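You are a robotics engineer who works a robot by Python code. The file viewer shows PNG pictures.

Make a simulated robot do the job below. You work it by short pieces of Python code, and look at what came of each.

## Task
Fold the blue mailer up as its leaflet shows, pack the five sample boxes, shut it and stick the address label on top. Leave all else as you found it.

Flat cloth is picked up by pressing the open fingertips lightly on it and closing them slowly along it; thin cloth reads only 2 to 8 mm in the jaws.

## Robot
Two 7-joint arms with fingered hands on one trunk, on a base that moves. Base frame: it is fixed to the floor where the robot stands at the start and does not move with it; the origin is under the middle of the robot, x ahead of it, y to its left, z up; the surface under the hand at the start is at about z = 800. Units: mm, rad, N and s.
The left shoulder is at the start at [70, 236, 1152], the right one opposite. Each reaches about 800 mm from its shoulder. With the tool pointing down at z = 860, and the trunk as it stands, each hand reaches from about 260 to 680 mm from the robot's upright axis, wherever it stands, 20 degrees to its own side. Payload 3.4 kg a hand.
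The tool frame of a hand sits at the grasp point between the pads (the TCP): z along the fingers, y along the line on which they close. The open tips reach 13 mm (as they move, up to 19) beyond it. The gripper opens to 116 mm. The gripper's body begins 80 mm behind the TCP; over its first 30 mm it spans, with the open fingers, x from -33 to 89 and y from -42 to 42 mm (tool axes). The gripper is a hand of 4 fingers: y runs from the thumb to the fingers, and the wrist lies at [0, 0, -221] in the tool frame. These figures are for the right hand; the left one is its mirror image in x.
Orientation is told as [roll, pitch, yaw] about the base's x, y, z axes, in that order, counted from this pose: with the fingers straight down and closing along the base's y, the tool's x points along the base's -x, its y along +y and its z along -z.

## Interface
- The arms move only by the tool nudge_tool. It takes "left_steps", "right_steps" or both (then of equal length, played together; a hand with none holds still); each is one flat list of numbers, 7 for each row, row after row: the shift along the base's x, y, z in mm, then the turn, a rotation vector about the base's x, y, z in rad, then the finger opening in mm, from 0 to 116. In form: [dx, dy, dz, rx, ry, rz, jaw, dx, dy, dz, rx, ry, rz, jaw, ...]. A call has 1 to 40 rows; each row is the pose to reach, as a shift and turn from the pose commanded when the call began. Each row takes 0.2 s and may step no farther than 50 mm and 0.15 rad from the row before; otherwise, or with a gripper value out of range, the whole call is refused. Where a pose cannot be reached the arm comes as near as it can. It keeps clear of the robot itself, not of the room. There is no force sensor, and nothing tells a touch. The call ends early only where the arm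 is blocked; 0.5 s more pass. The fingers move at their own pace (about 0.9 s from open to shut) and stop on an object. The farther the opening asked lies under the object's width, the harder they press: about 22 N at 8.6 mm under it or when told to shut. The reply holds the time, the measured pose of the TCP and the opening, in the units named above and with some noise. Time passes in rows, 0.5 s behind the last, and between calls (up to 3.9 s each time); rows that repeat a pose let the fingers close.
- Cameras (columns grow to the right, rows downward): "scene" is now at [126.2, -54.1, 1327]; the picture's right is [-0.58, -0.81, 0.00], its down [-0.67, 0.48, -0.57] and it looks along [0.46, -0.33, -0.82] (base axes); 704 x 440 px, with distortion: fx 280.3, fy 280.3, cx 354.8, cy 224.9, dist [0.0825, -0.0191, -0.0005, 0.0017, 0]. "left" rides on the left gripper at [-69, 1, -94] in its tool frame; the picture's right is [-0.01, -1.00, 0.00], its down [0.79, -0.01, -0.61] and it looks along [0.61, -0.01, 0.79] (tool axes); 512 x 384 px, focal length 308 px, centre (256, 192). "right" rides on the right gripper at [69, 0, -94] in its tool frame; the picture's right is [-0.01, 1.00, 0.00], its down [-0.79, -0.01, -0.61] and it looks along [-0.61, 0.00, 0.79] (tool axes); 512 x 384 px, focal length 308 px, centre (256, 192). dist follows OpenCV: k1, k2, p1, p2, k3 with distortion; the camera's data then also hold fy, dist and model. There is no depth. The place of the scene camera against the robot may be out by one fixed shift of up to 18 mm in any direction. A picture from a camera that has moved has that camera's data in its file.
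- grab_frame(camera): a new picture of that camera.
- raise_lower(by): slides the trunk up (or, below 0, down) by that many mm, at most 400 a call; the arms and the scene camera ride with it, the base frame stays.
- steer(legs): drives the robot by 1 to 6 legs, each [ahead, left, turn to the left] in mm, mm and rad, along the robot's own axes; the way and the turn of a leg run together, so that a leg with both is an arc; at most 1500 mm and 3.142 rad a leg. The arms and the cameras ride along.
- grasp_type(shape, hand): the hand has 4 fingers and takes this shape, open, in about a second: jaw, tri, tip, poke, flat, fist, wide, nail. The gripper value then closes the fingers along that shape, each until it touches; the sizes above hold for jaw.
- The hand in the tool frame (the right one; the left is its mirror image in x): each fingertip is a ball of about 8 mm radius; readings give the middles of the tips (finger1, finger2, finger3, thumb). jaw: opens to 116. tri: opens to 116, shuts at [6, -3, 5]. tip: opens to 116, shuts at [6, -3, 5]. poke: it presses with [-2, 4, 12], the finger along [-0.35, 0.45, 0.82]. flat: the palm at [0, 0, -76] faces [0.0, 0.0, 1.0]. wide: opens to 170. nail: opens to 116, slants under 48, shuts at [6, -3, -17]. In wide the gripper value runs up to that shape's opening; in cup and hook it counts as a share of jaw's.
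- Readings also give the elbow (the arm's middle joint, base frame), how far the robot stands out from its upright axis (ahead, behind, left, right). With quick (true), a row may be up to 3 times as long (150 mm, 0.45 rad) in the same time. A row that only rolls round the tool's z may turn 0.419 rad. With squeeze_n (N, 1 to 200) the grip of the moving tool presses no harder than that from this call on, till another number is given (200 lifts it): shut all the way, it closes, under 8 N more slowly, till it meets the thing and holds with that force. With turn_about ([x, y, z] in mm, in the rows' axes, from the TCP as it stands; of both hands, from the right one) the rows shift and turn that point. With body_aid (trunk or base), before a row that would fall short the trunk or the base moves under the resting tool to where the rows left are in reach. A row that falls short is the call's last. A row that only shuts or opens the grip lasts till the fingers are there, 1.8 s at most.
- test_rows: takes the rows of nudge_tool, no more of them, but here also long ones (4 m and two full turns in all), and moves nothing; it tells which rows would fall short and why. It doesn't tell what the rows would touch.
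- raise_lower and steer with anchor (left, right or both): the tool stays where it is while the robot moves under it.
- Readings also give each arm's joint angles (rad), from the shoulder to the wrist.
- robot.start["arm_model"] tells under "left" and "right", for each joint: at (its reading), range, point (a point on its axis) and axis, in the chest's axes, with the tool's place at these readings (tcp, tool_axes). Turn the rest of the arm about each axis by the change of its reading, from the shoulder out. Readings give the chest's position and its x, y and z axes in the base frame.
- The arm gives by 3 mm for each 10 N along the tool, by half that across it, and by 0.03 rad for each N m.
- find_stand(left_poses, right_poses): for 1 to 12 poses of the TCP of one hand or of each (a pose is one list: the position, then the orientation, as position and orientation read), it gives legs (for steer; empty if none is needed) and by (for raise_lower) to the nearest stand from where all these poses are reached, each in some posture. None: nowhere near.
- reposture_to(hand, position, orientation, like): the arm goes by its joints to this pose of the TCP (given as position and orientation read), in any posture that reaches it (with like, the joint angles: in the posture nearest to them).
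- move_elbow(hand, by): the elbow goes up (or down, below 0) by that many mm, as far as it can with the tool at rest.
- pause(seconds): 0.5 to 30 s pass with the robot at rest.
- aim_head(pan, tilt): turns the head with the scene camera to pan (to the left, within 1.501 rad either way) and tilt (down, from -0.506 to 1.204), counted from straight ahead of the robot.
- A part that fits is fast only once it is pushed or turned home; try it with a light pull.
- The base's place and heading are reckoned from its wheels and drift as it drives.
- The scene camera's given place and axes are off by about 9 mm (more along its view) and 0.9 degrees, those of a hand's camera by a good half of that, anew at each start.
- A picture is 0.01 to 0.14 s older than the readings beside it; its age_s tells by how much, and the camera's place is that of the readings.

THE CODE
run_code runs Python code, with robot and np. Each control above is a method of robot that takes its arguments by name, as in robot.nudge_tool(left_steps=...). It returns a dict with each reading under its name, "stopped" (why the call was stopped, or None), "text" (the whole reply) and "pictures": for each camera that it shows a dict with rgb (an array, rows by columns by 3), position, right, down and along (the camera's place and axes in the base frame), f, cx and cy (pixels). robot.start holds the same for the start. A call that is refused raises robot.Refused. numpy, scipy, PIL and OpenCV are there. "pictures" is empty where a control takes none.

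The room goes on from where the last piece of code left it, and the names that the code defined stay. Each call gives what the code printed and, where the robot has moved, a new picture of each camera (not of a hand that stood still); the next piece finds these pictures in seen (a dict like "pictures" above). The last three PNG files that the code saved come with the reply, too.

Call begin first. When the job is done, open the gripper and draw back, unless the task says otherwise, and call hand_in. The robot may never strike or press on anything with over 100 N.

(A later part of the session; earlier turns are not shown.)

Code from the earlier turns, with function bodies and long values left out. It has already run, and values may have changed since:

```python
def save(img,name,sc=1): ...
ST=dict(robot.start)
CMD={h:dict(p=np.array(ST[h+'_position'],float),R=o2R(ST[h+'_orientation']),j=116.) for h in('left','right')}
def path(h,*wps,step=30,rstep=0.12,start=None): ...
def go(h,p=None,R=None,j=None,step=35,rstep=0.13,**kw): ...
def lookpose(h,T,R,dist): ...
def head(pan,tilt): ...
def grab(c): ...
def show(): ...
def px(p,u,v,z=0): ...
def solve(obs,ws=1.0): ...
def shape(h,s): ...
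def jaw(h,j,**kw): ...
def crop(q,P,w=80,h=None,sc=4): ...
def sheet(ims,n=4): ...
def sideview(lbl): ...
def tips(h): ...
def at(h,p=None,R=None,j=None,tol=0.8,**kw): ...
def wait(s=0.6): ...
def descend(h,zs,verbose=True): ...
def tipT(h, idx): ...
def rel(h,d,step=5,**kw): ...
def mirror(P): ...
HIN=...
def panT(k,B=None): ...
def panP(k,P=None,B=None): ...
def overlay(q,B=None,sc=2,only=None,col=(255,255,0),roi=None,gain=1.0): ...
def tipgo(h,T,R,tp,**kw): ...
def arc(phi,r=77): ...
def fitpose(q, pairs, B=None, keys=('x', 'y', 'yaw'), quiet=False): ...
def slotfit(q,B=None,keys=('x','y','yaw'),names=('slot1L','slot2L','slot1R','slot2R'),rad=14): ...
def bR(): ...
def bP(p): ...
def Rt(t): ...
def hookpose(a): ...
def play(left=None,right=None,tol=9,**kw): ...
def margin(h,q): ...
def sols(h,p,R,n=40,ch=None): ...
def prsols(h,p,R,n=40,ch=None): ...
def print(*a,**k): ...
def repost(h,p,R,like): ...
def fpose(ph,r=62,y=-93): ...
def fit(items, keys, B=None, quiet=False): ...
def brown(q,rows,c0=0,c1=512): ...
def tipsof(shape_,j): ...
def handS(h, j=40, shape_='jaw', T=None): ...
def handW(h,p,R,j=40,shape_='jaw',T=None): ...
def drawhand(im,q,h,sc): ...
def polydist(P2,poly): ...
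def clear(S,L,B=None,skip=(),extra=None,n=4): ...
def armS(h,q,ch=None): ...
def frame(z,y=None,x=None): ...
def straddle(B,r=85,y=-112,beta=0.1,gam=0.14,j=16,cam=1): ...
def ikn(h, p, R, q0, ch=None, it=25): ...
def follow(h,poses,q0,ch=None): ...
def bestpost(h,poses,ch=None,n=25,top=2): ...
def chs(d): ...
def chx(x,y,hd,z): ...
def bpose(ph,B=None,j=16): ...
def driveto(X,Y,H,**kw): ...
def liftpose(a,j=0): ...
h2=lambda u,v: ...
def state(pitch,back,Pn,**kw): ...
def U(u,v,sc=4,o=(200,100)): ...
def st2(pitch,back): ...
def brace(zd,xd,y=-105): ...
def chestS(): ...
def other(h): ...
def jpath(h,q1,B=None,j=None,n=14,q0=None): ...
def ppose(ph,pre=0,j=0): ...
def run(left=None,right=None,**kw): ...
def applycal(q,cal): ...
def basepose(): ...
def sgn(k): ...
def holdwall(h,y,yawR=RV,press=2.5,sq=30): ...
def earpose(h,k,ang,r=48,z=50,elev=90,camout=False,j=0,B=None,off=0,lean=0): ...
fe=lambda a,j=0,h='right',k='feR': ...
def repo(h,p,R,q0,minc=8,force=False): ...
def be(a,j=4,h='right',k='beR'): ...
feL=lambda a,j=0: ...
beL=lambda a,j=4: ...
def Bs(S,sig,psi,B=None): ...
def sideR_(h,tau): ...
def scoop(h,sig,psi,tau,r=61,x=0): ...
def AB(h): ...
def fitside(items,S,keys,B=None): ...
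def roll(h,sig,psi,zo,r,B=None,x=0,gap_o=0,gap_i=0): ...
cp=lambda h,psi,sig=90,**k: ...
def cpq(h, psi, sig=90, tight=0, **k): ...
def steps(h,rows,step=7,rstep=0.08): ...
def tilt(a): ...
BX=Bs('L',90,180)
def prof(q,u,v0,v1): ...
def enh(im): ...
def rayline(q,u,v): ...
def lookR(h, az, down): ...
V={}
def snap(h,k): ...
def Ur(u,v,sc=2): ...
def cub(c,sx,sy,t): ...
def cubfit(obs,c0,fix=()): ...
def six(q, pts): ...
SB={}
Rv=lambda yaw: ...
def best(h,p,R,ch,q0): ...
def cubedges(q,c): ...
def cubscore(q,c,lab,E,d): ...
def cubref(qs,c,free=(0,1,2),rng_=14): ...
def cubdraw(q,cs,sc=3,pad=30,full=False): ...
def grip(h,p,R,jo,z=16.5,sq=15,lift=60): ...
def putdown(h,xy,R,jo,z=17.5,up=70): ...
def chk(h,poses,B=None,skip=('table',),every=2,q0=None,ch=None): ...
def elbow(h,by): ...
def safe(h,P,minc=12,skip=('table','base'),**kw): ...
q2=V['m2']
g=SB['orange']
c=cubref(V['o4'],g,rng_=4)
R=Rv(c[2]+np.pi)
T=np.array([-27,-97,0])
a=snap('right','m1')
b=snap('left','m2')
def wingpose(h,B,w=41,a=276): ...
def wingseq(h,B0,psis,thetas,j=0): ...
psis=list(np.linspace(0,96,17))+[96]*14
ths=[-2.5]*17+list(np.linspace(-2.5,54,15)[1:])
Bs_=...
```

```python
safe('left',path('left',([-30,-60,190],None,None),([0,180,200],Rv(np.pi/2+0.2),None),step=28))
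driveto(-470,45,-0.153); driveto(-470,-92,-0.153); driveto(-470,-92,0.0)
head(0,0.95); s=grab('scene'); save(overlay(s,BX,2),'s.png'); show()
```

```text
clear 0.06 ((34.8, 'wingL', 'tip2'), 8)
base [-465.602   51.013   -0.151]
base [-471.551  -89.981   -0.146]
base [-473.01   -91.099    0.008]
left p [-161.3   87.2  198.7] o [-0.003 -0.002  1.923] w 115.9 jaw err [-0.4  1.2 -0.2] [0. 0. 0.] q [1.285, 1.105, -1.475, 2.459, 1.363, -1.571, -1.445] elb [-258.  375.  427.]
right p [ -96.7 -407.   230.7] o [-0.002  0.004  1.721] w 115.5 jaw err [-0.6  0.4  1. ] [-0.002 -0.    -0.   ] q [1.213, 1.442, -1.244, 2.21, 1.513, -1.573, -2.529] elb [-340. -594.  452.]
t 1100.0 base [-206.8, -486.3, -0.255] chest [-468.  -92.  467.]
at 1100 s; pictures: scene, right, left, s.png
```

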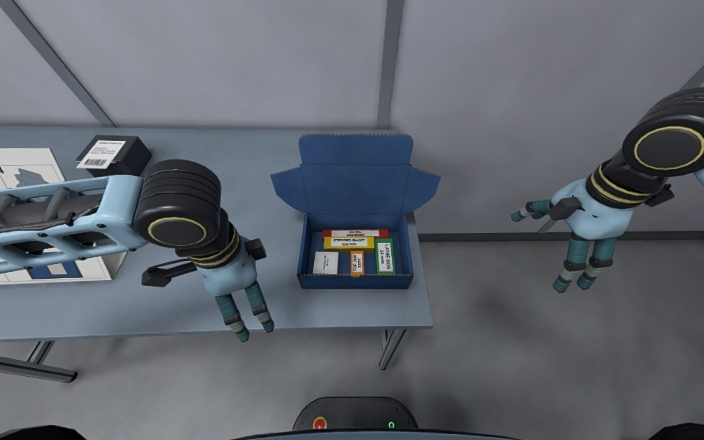

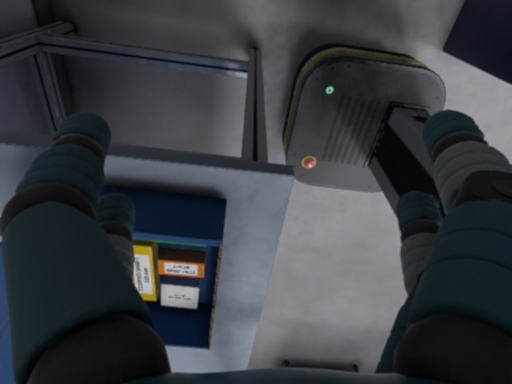

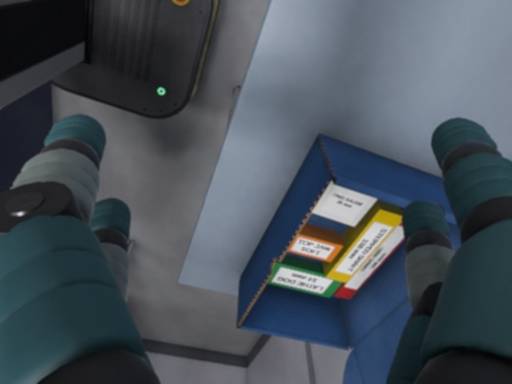

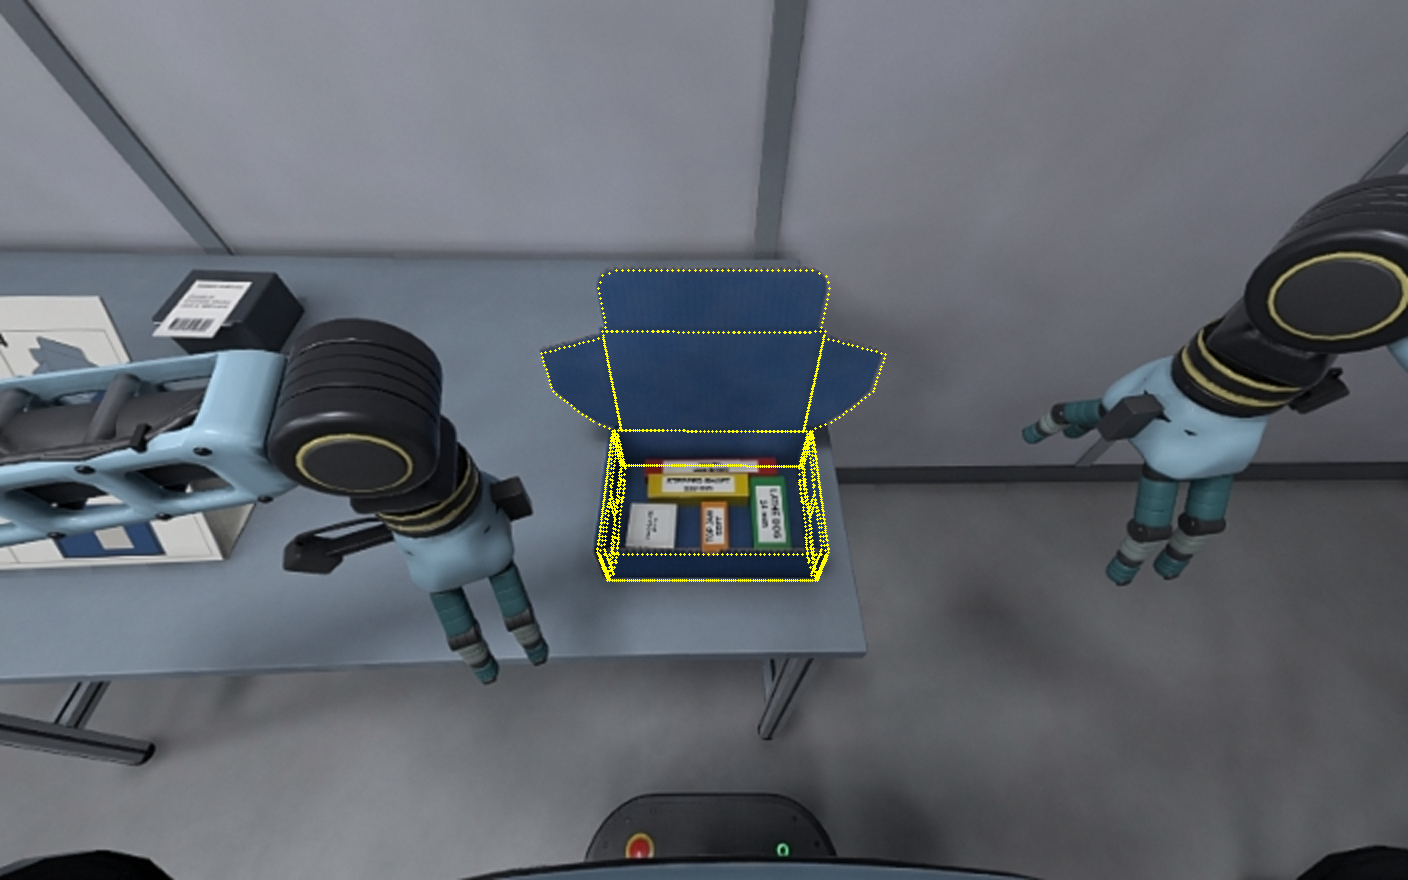

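```python
Rl=lookR('left',-0.95,0.62); pl=lookpose('left',[35,-10,115],Rl,300)
Rr=lookR('right',0.95,0.62); pr=lookpose('right',[35,-173,115],Rr,300); print(pl.round(),pr.round())
Pl=path('left',(pl,Rl,116)); Pr=path('right',(pr,Rr,116)); print(chk('left',Pl),chk('right',Pr))
run(left=Pl,right=Pr)
snap('left','k1'); snap('right','k2')
ONLY=['base','front','back','sideL','sideR','stripL','stripR','lid','wingL','wingR','tuck']
save(overlay(V['k1'],BX,2,only=ONLY,gain=1.4),'a.png'); save(overlay(V['k2'],BX,2,only=ONLY,gain=1.4),'b.png')
```

```text
[-54. 111. 219.] [ -53. -295.  219.]
(0.12, [((79.3, 'wingL', 'tip2'), 3), ((98.2, 'wingL', 'tip2'), 2)]) (0.31, [((77.0, 'wingR', 'tip2'), 6), ((77.0, 'wingR', 'tip2'), 6)])
at 1104 s; pictures: scene, right, left, a.png, b.png
```

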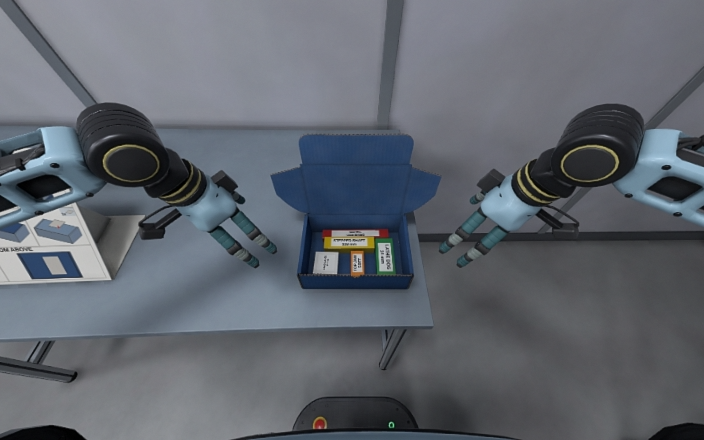

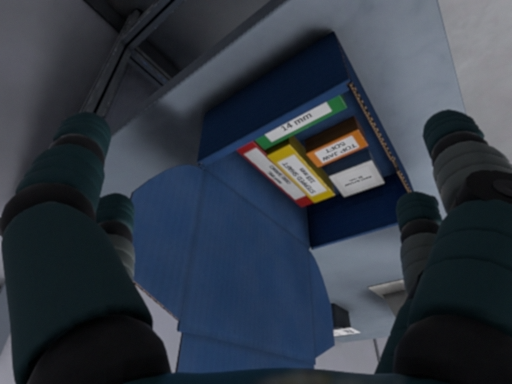

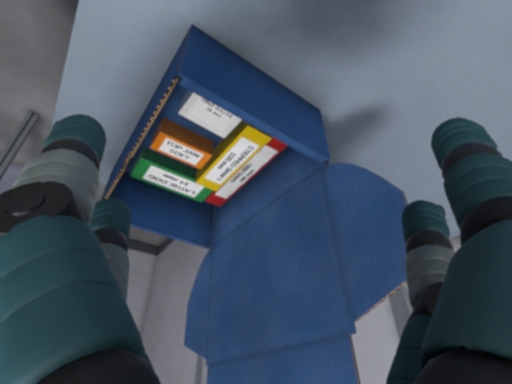

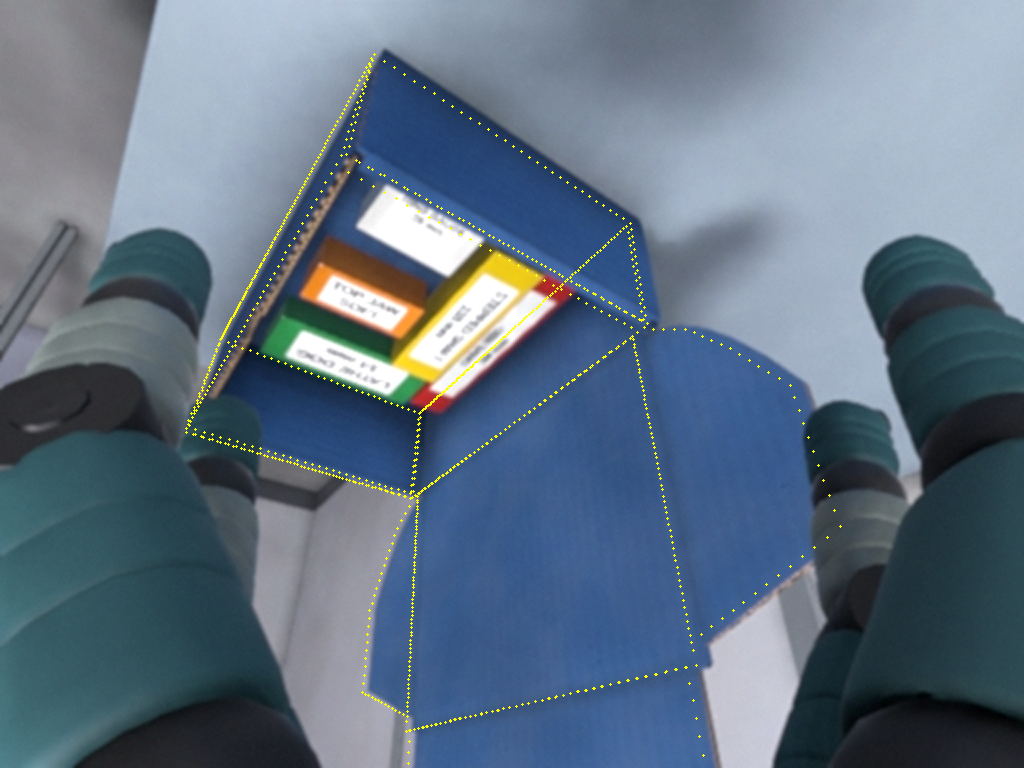

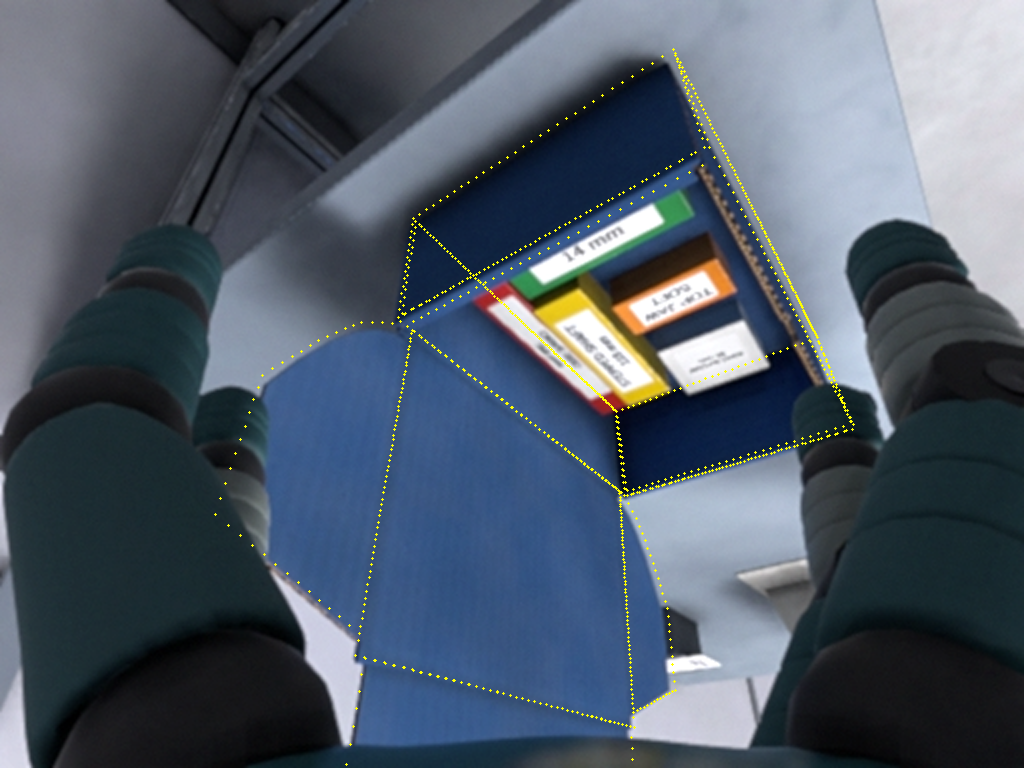

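```python
u2=lambda u,v: U(u,v,2,(0,0))
a,b=V['k1'],V['k2']
items=[(a,'base',(-83.5,127,-1.5),None,u2(384,48)),(a,'base',(83.5,127,-1.5),None,u2(640,221)),(a,'lid',(320,114.5,0),None,u2(711,667)),(a,'wingL',(312,114.5,0),None,u2(709,641)),
(a,'wingR',(289,-184,0),None,u2(371,693)),(a,'lid',(320,-114.5,0),None,u2(411,730)),(a,'wingL',(232,184,0),None,u2(808,385)),
(b,'base',(-83.5,-127,-1.5),None,u2(668,61)),(b,'base',(83.5,-127,-1.5),None,u2(411,225)),(b,'lid',(320,-114.5,0),None,u2(355,660)),(b,'wingR',(312,-114.5,0),None,u2(358,641)),
(b,'wingL',(289,184,0),None,u2(669,689)),(b,'lid',(320,114.5,0),None,u2(630,727)),(b,'wingR',(232,-184,0),None,u2(262,391))]
B=fit(items,['x','y','yaw','lid','wingL','wingR'],BX)
save(overlay(a,B,2,only=ONLY,gain=1.4),'a.png'); save(overlay(b,B,2,only=ONLY,gain=1.4),'b.png')
```

```text
{'x': 3.2893, 'y': -87.3155, 'yaw': -0.0025, 'lid': -2.3346, 'wingL': -1.3871, 'wingR': -1.4483} res [ 0.9 -0.9  1.9 -0.7  0.5 -1.4 -0.8  0.3  1.  -0.5  2.3  0.2  0.4 -0.  -0.1 -2.3 -1.4 -0.2  0.3 -0.6  0.7 -2.1  0.4  1.2  0.5  0.7 -0.6 -2.6]
at 1104 s; pictures: a.png, b.png
```

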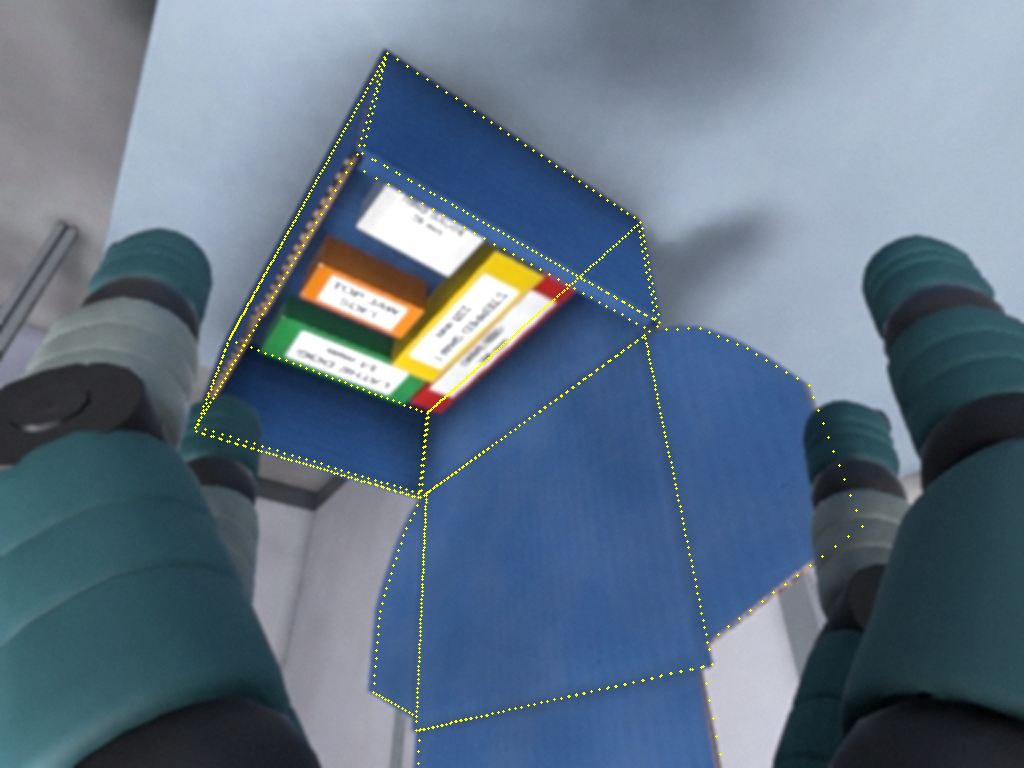

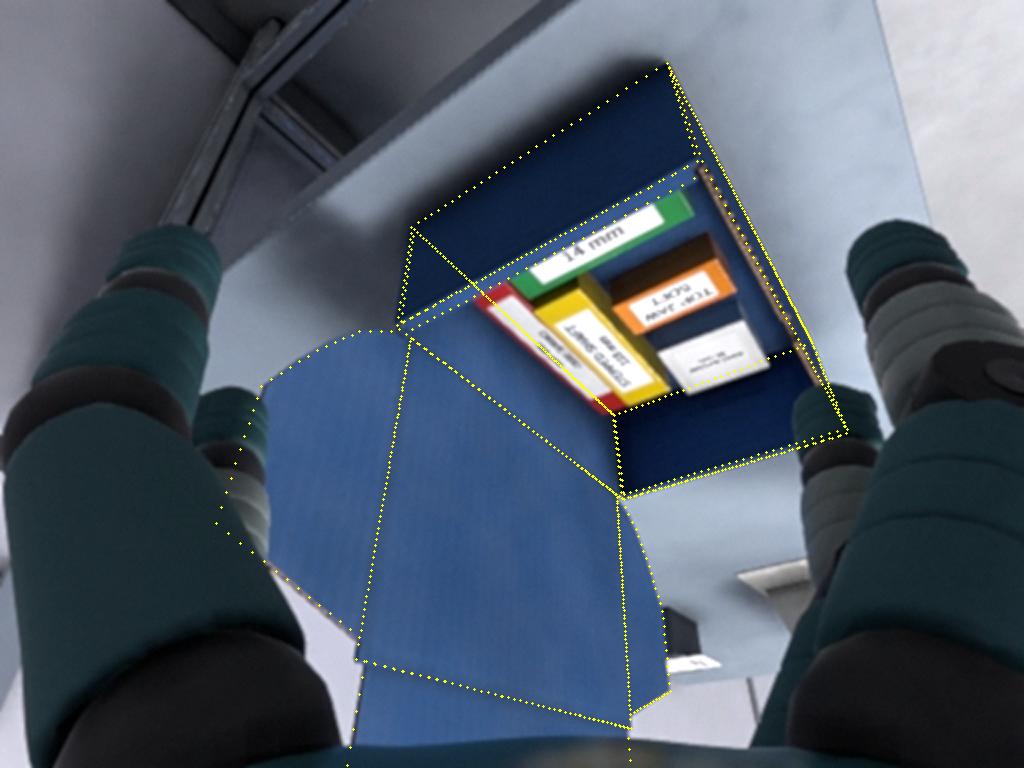

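```python
BX=B; PP={}
for h in('left','right'):
    p,R=wingpose(h,BX); up=-R[:,2]; s=1 if h=='left' else -1
    PP[h]=path(h,([p[0]-70,p[1]+s*35,262],R,36),(p+up*55+[0,s*8,0],None,None),(p+up*45,None,None),step=22); print(chk(h,PP[h],every=1))
run(**PP)
for h in PP: p,R=wingpose(h,BX); at(h,p-R[:,2]*45,R)
snap('left','k1'); snap('right','k2')
save(np.hstack([overlay(V['k1'],BX,2,only=ONLY,gain=1.4,roi=(100,0,420,384)),overlay(V['k2'],BX,2,only=ONLY,gain=1.4,roi=(100,0,420,384))]),'a.png'); show()
```

```text
(0.33, [((20.8, 'wingL', 'tip1'), 10), ((20.8, 'wingL', 'tip1'), 10)])
(0.31, [((20.8, 'wingR', 'tip1'), 10), ((20.8, 'wingR', 'tip1'), 10)])
left p [ 94.8  68.5 245.3] o [0.051 0.004 1.544] w 35.8 jaw err [-0.7  0.6  0.1] [-0.003  0.002 -0.   ] q [1.478, 0.473, -1.408, 1.199, 1.484, -1.686, -2.452] elb [-147.  248.  447.]
right p [  94.8 -244.4  245. ] o [0.046 0.003 1.593] w 35.8 jaw err [-0.  -1.3 -0.2] [-0.004 -0.004 -0.001] q [1.431, 0.457, -1.33, 1.206, 1.414, -1.724, -2.436] elb [-145. -423.  436.]
t 1108.8 base [-206.8, -486.3, -0.255] chest [-466.  -91.  467.]
at 1109 s; pictures: scene, right, left, a.png
```

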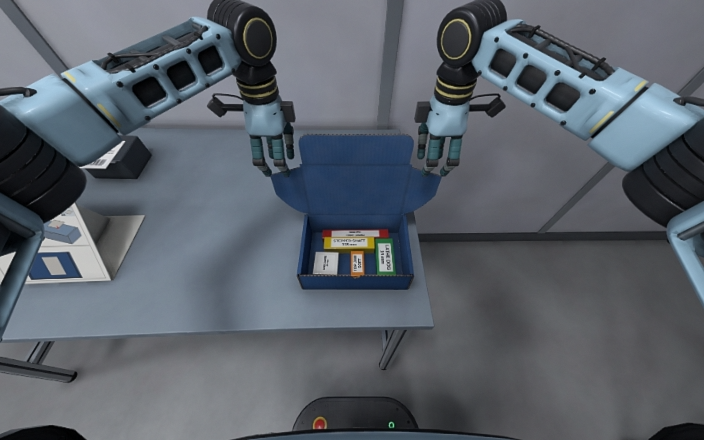

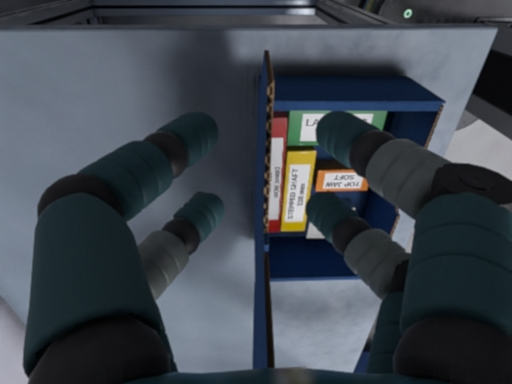

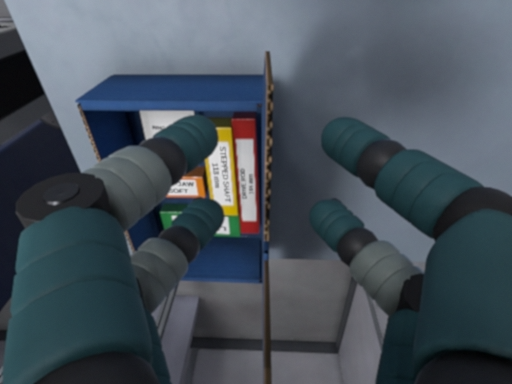

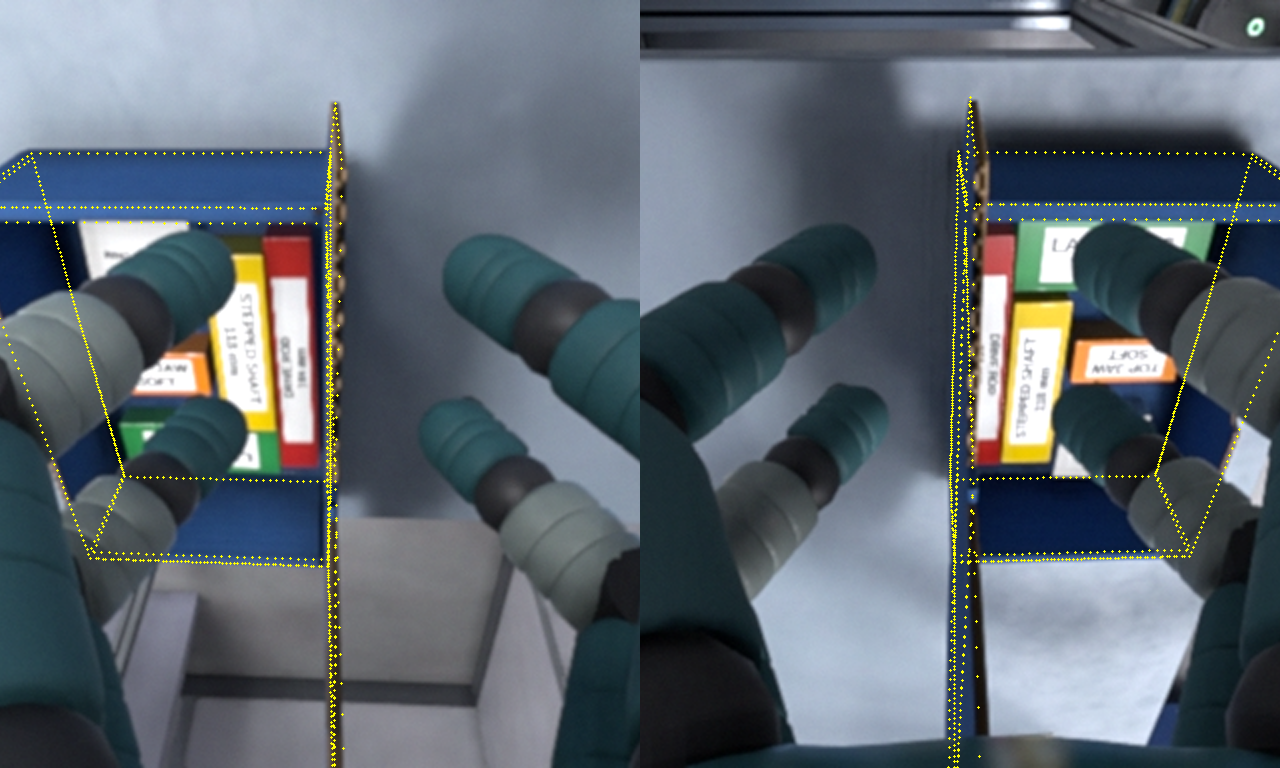

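```python
OFF={'left':np.zeros(3),'right':np.array([-1.,0.5,0])}
def two(psis,ths,j=0,**kw):
    P={h:[(p+OFF[h],R,j) for p,R,_ in wingseq(h,BX,psis,ths)[0]] for h in('left','right')}
    return P
P={h:path(h,(wingpose(h,BX)[0]+OFF[h],wingpose(h,BX)[1],24),step=10) for h in('left','right')}
run(**P)
play(**{h:[(CMD[h]['p'],CMD[h]['R'],0)]*3 for h in P},squeeze_n=22); show()
for h in P: print(h,np.round(tips(h),1).tolist())
P=two(np.linspace(-1.4,45,11)[1:],[BX['lid']]*10); run(**P); show()
B=dict(BX,wingL=45,wingR=45)
snap('left','k1'); snap('right','k2'); s=grab('scene')
save(np.hstack([overlay(V['k1'],B,2,only=ONLY,gain=1.4,roi=(60,0,460,384)),overlay(V['k2'],B,2,only=ONLY,gain=1.4,roi=(60,0,460,384))]),'a.png'); save(overlay(s,B,4,only=ONLY,roi=(230,80,480,310),gain=1.3),'s.png')
```

```text
left p [ 92.4  68.8 198.6] o [0.051 0.004 1.543] w 0.2 jaw err [-0.9  0.8 -1.7] [-0.003  0.002 -0.001] q [1.419, 0.482, -1.459, 1.21, 1.464, -1.595, -2.45] elb [-149.  250.  431.]
right p [  91.3 -243.3  198.8] o [0.046 0.003 1.593] w 0.0 jaw err [-0.3 -0.8 -1.5] [-0.004 -0.004 -0.001] q [1.37, 0.473, -1.384, 1.227, 1.396, -1.632, -2.428] elb [-151. -427.  420.]
t 1112.6 base [-206.8, -486.3, -0.255] chest [-465.  -91.  465.]
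left [[85.8, 87.7, 194.4], [86.4, 50.4, 194.4], [98.1, 49.3, 194.1], [99.3, 87.8, 194.2]]
right [[82.5, -261.7, 195.8], [83.5, -224.7, 195.9], [96.8, -224.1, 194.3], [95.0, -262.7, 194.1]]
left p [ 62.7  56.2 201.1] o [ 0.039 -0.038  2.348] w 0.2 jaw err [-0.6  0.2 -0.7] [-0.001  0.005 -0.005] q [1.395, 0.539, -1.452, 1.384, 1.454, -1.604, -1.529] elb [-157.  261.  430.]
right p [  62.3 -229.7  200.6] o [0.03  0.037 0.791] w 0.0 jaw err [ 0.7  0.8 -1.2] [-0.005 -0.002  0.008] q [1.316, 0.524, -1.339, 1.398, 1.365, -1.663, -1.515] elb [-156. -439.  415.]
t 1115.2 base [-206.8, -486.3, -0.255] chest [-465.  -91.  468.]
at 1116 s; pictures: scene, right, left, a.png, s.png
```

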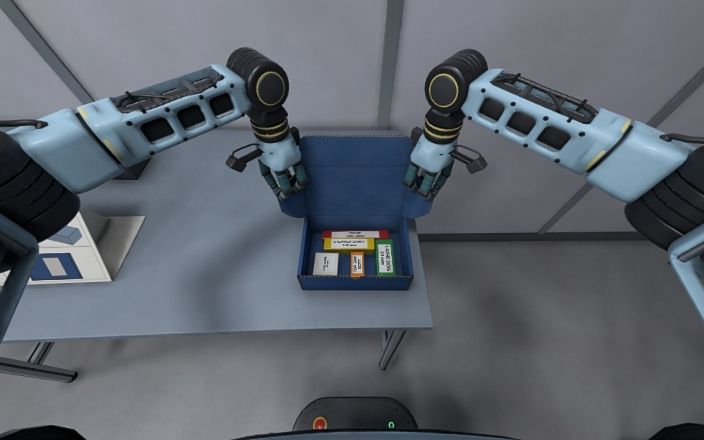

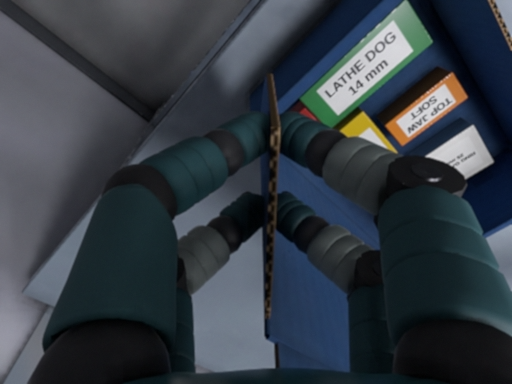

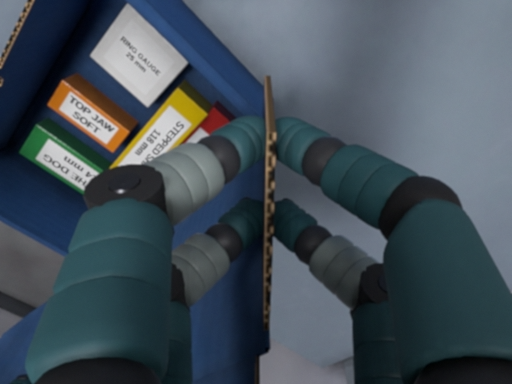

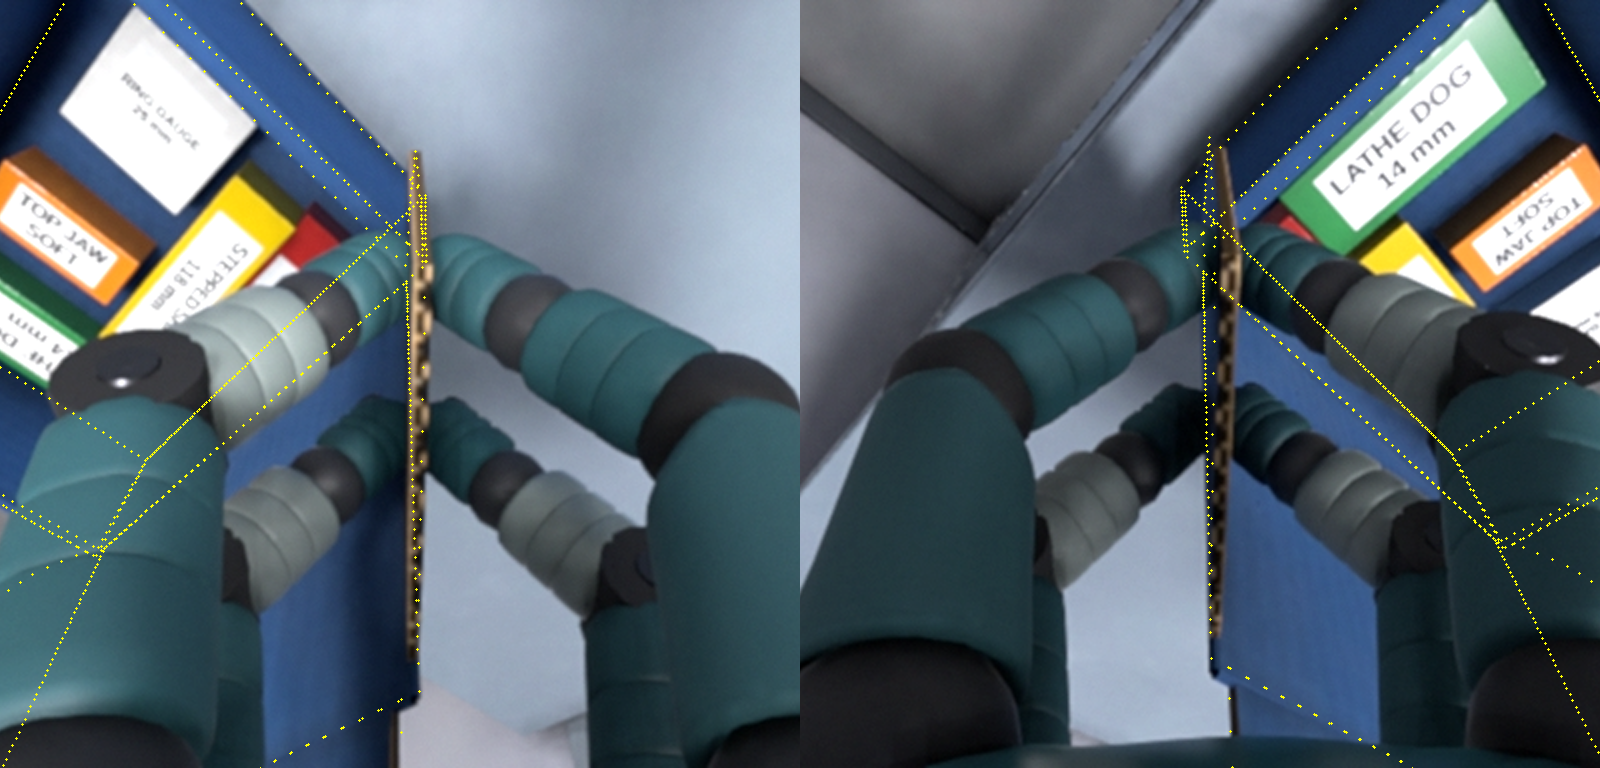

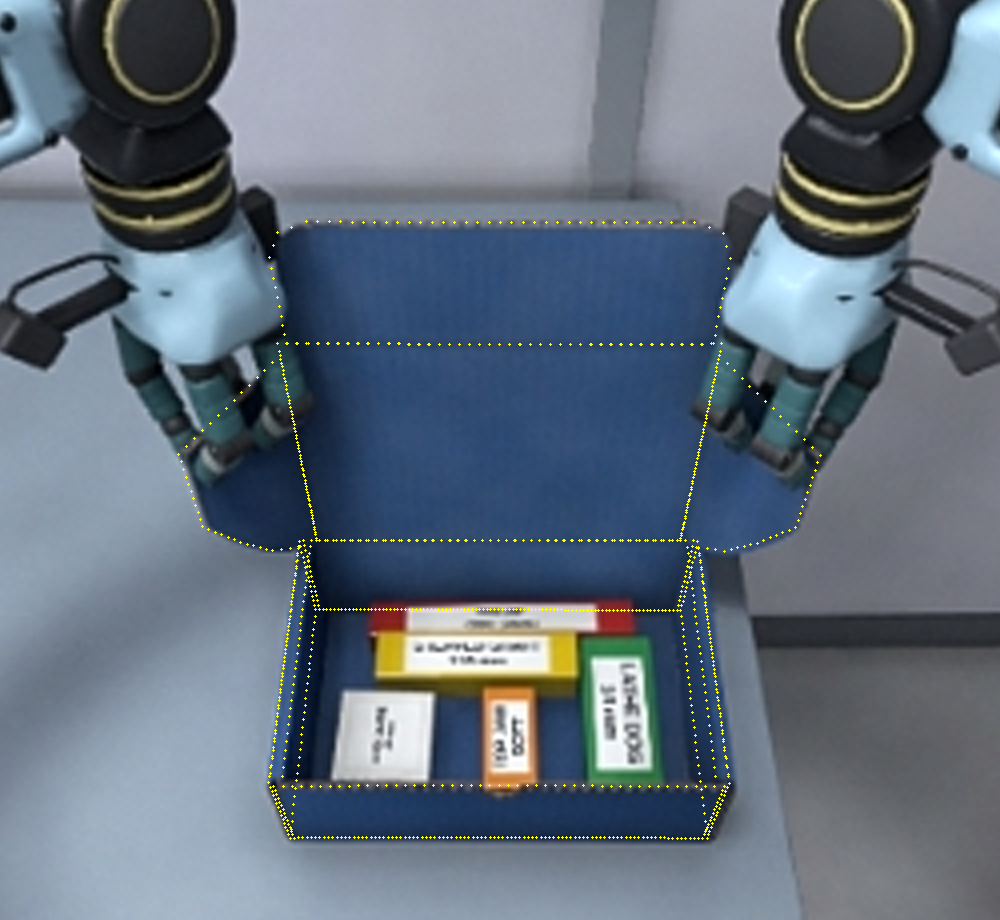

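```python
P=two(np.linspace(45,97,13)[1:],[BX['lid']]*12); run(**P); show()
B=dict(BX,wingL=97,wingR=97)
snap('left','k1'); snap('right','k2'); s=grab('scene')
save(np.hstack([enh(V['k1']['rgb']),enh(V['k2']['rgb'])]),'a.png',1.6); save(overlay(s,B,4,only=['lid','base','tuck'],roi=(230,80,480,310),gain=1.3),'s.png')
for h in P: print(h,np.round(tips(h),1).tolist())
```

```text
left p [ 50.9  22.4 201.9] o [-0.01  -0.049 -3.032] w 0.2 jaw err [-0.6  0.3 -0.5] [ 0.004  0.    -0.011] q [1.361, 0.476, -1.396, 1.417, 1.412, -1.648, -0.541] elb [-149.  248.  419.]
right p [  49.9 -196.4  201.4] o [-0.007  0.058 -0.12 ] w 0.0 jaw err [-0.1  0.1 -1. ] [0.    0.009 0.005] q [1.3, 0.449, -1.307, 1.407, 1.347, -1.702, -0.531] elb [-150. -421.  405.]
t 1119.1 base [-206.8, -486.3, -0.255] chest [-465.  -91.  467.]
left [[32.1, 14.0, 198.1], [70.6, 18.4, 196.5], [69.0, 30.2, 197.1], [31.7, 26.8, 198.6]]
right [[32.1, -185.8, 198.7], [69.3, -191.4, 197.0], [67.8, -203.1, 196.5], [30.1, -199.3, 198.4]]
at 1120 s; pictures: scene, right, left, a.png, s.png
```

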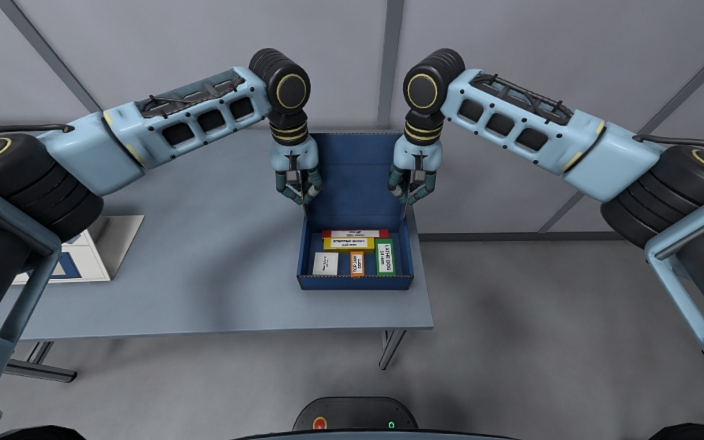

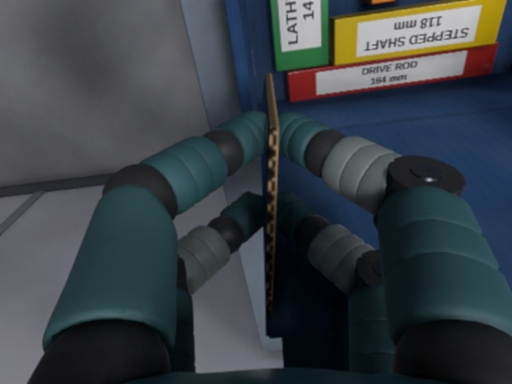

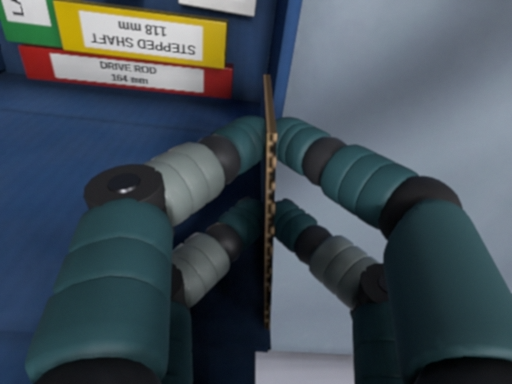

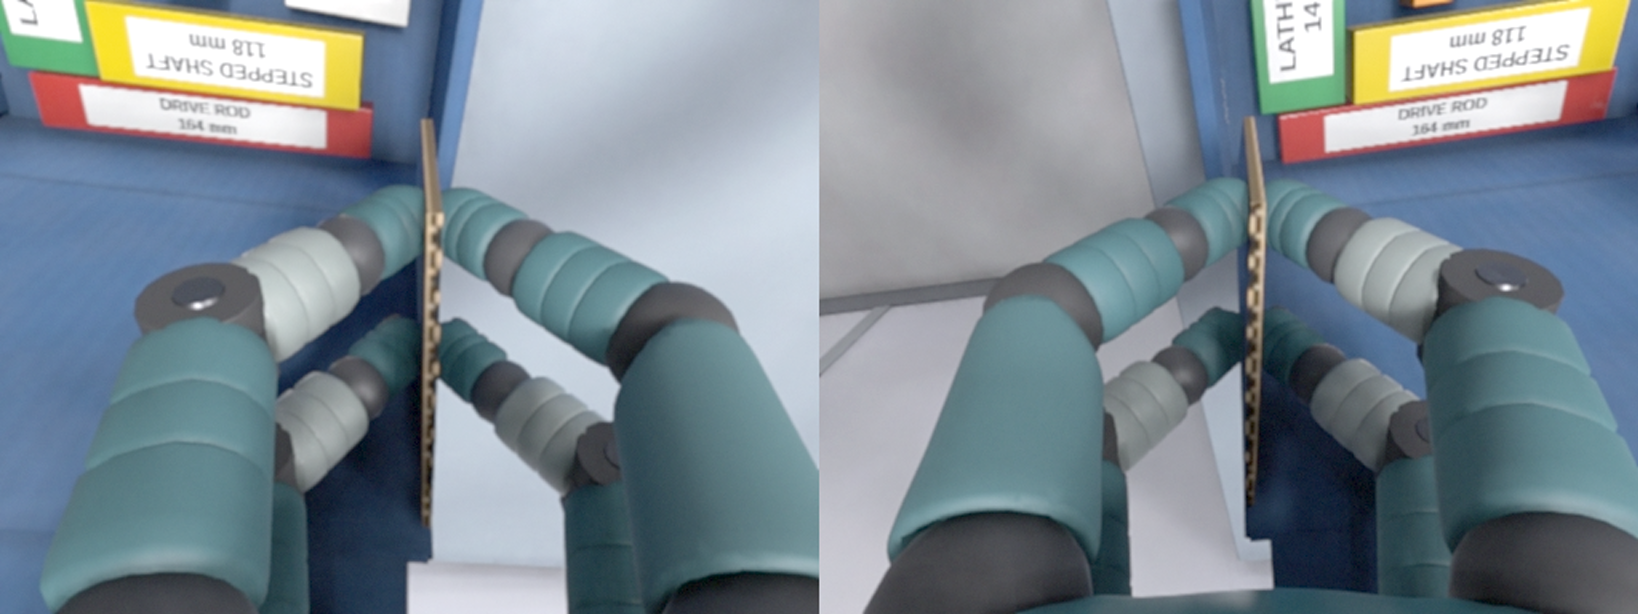

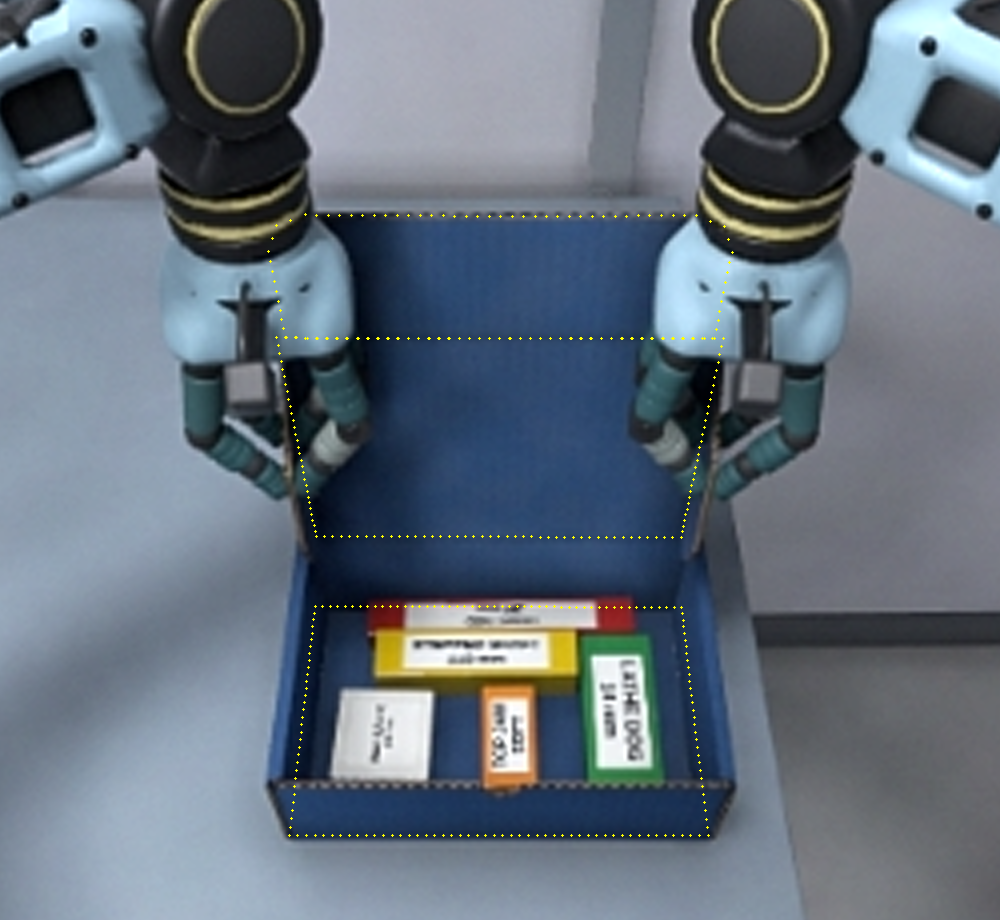

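```python
P=two([97]*12,np.linspace(BX['lid'],28,13)[1:]); run(**P); show()
B=dict(BX,wingL=97,wingR=97,lid=28)
snap('left','k1'); snap('right','k2'); s=grab('scene')
save(np.hstack([enh(V['k1']['rgb']),enh(V['k2']['rgb'])]),'a.png',1.6); save(overlay(s,B,4,only=['lid','base','tuck'],roi=(230,80,480,310),gain=1.3),'s.png')
```

```text
left p [ -7.6  22.5 170.8] o [ 0.066  0.47  -3.006] w 0.2 jaw err [-2.4  0.3  2.7] [-0.003  0.006 -0.001] q [1.248, 0.766, -1.573, 2.133, 0.782, -1.417, -0.024] elb [-195.  317.  394.]
right p [  -8.4 -197.3  169.3] o [ 0.061 -0.466 -0.139] w 0.0 jaw err [-1.6 -1.   1.2] [-0.001  0.01  -0.   ] q [1.136, 0.735, -1.459, 2.124, 0.74, -1.492, -0.061] elb [-199. -488.  375.]
t 1123.0 base [-206.8, -486.3, -0.255] chest [-468.  -90.  465.]
at 1124 s; pictures: scene, right, left, a.png, s.png
```

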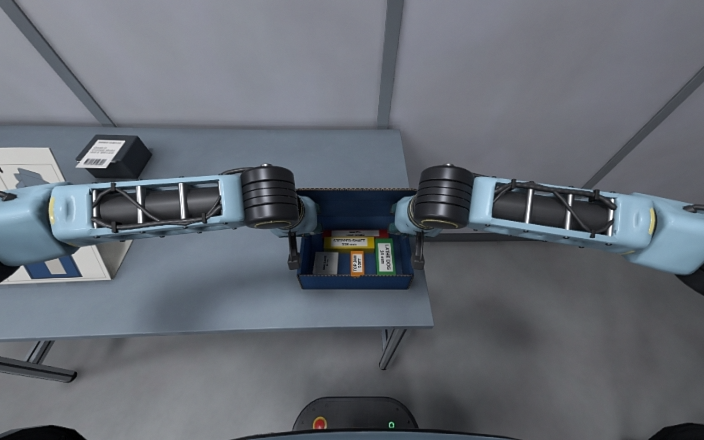

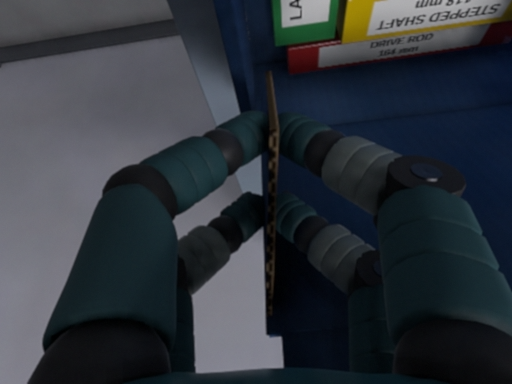

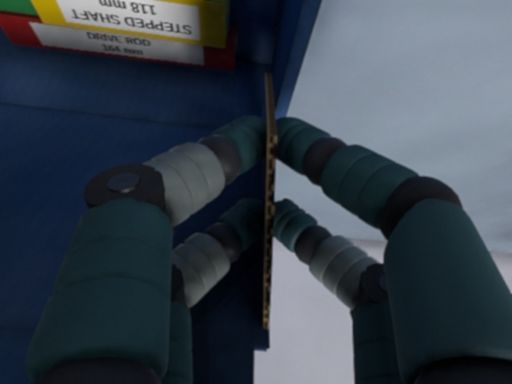

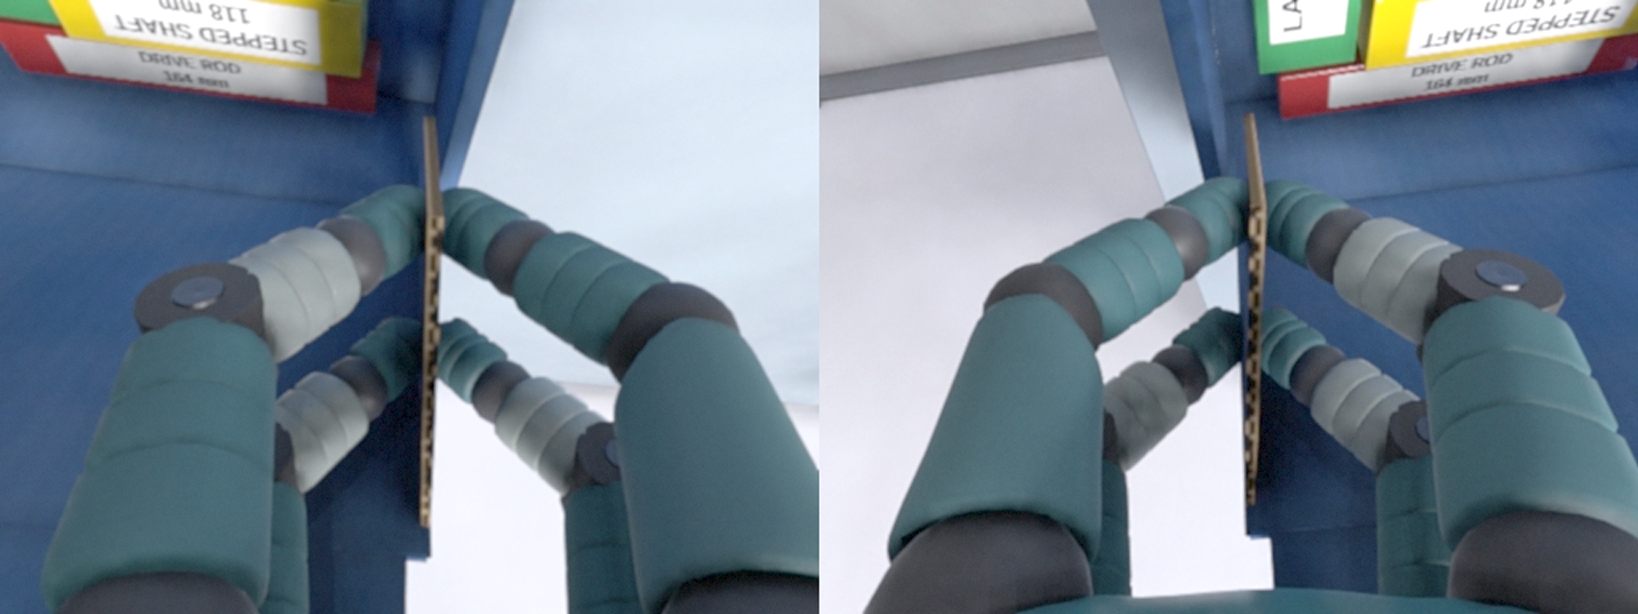

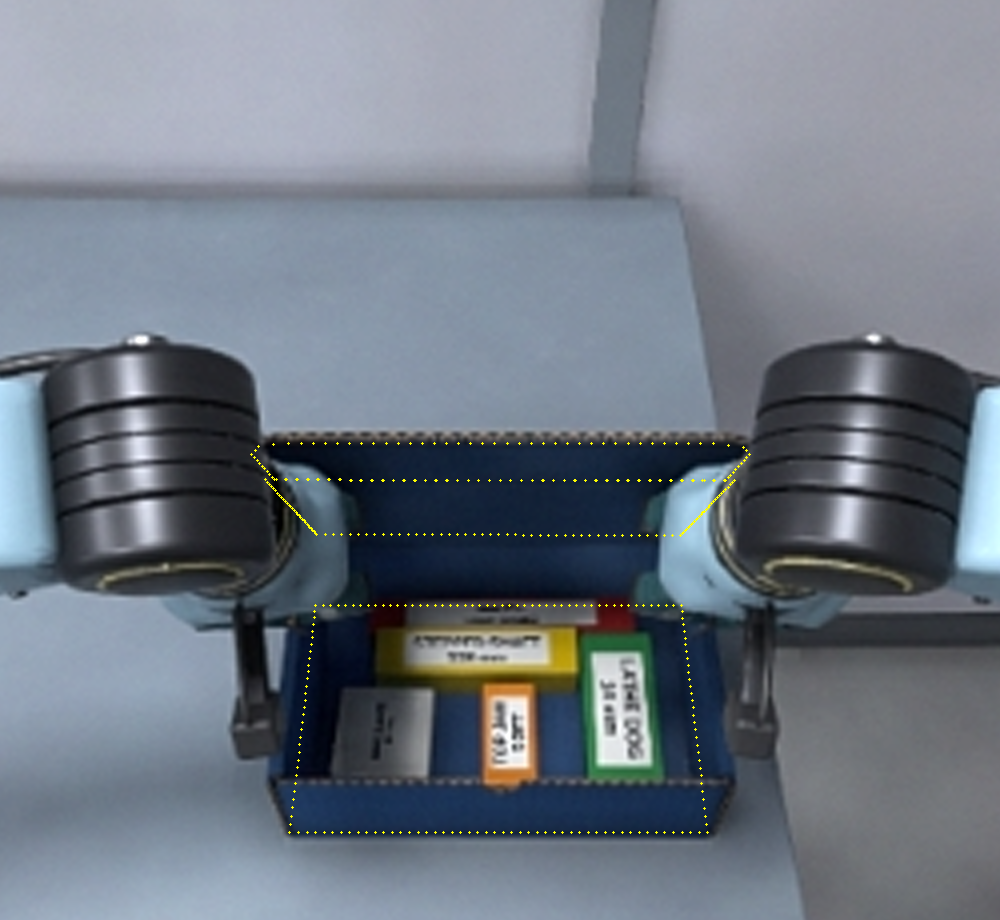

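```python
P=two(np.linspace(97,95,12)[1:],np.linspace(28,55,12)[1:]); run(**P); show()
B=dict(BX,wingL=95,wingR=95,lid=55)
snap('left','k1'); snap('right','k2'); s=grab('scene')
save(np.hstack([enh(V['k1']['rgb']),enh(V['k2']['rgb'])]),'a.png',1.6); save(overlay(s,B,4,only=['lid','base','tuck'],roi=(230,120,480,350),gain=1.3),'s.png')
for h in P: print(h,np.round(tips(h),1).tolist())
```

```text
left p [-37.9  24.1 118.9] o [ 0.123  0.941 -2.999] w 0.2 jaw err [-2.7  0.4  2. ] [-0.002  0.005 -0.006] q [1.026, 0.759, -1.895, 2.222, -0.148, -1.464, 0.333] elb [-219.  314.  343.]
right p [ -37.1 -198.6  118.6] o [ 0.114 -0.941 -0.142] w 0.0 jaw err [-0.4 -0.9  1.7] [-0.004  0.005  0.004] q [0.915, 0.749, -1.789, 2.213, -0.18, -1.487, 0.264] elb [-229. -494.  328.]
t 1127.0 base [-206.8, -486.3, -0.255] chest [-469.  -91.  467.]
left [[-44.9, 15.8, 101.0], [-22.9, 19.7, 132.4], [-24.0, 31.5, 131.6], [-44.0, 28.9, 101.1]]
right [[-44.8, -188.7, 101.8], [-23.2, -193.0, 132.4], [-23.3, -204.7, 131.2], [-45.2, -202.2, 100.3]]
at 1128 s; pictures: scene, right, left, a.png, s.png
```

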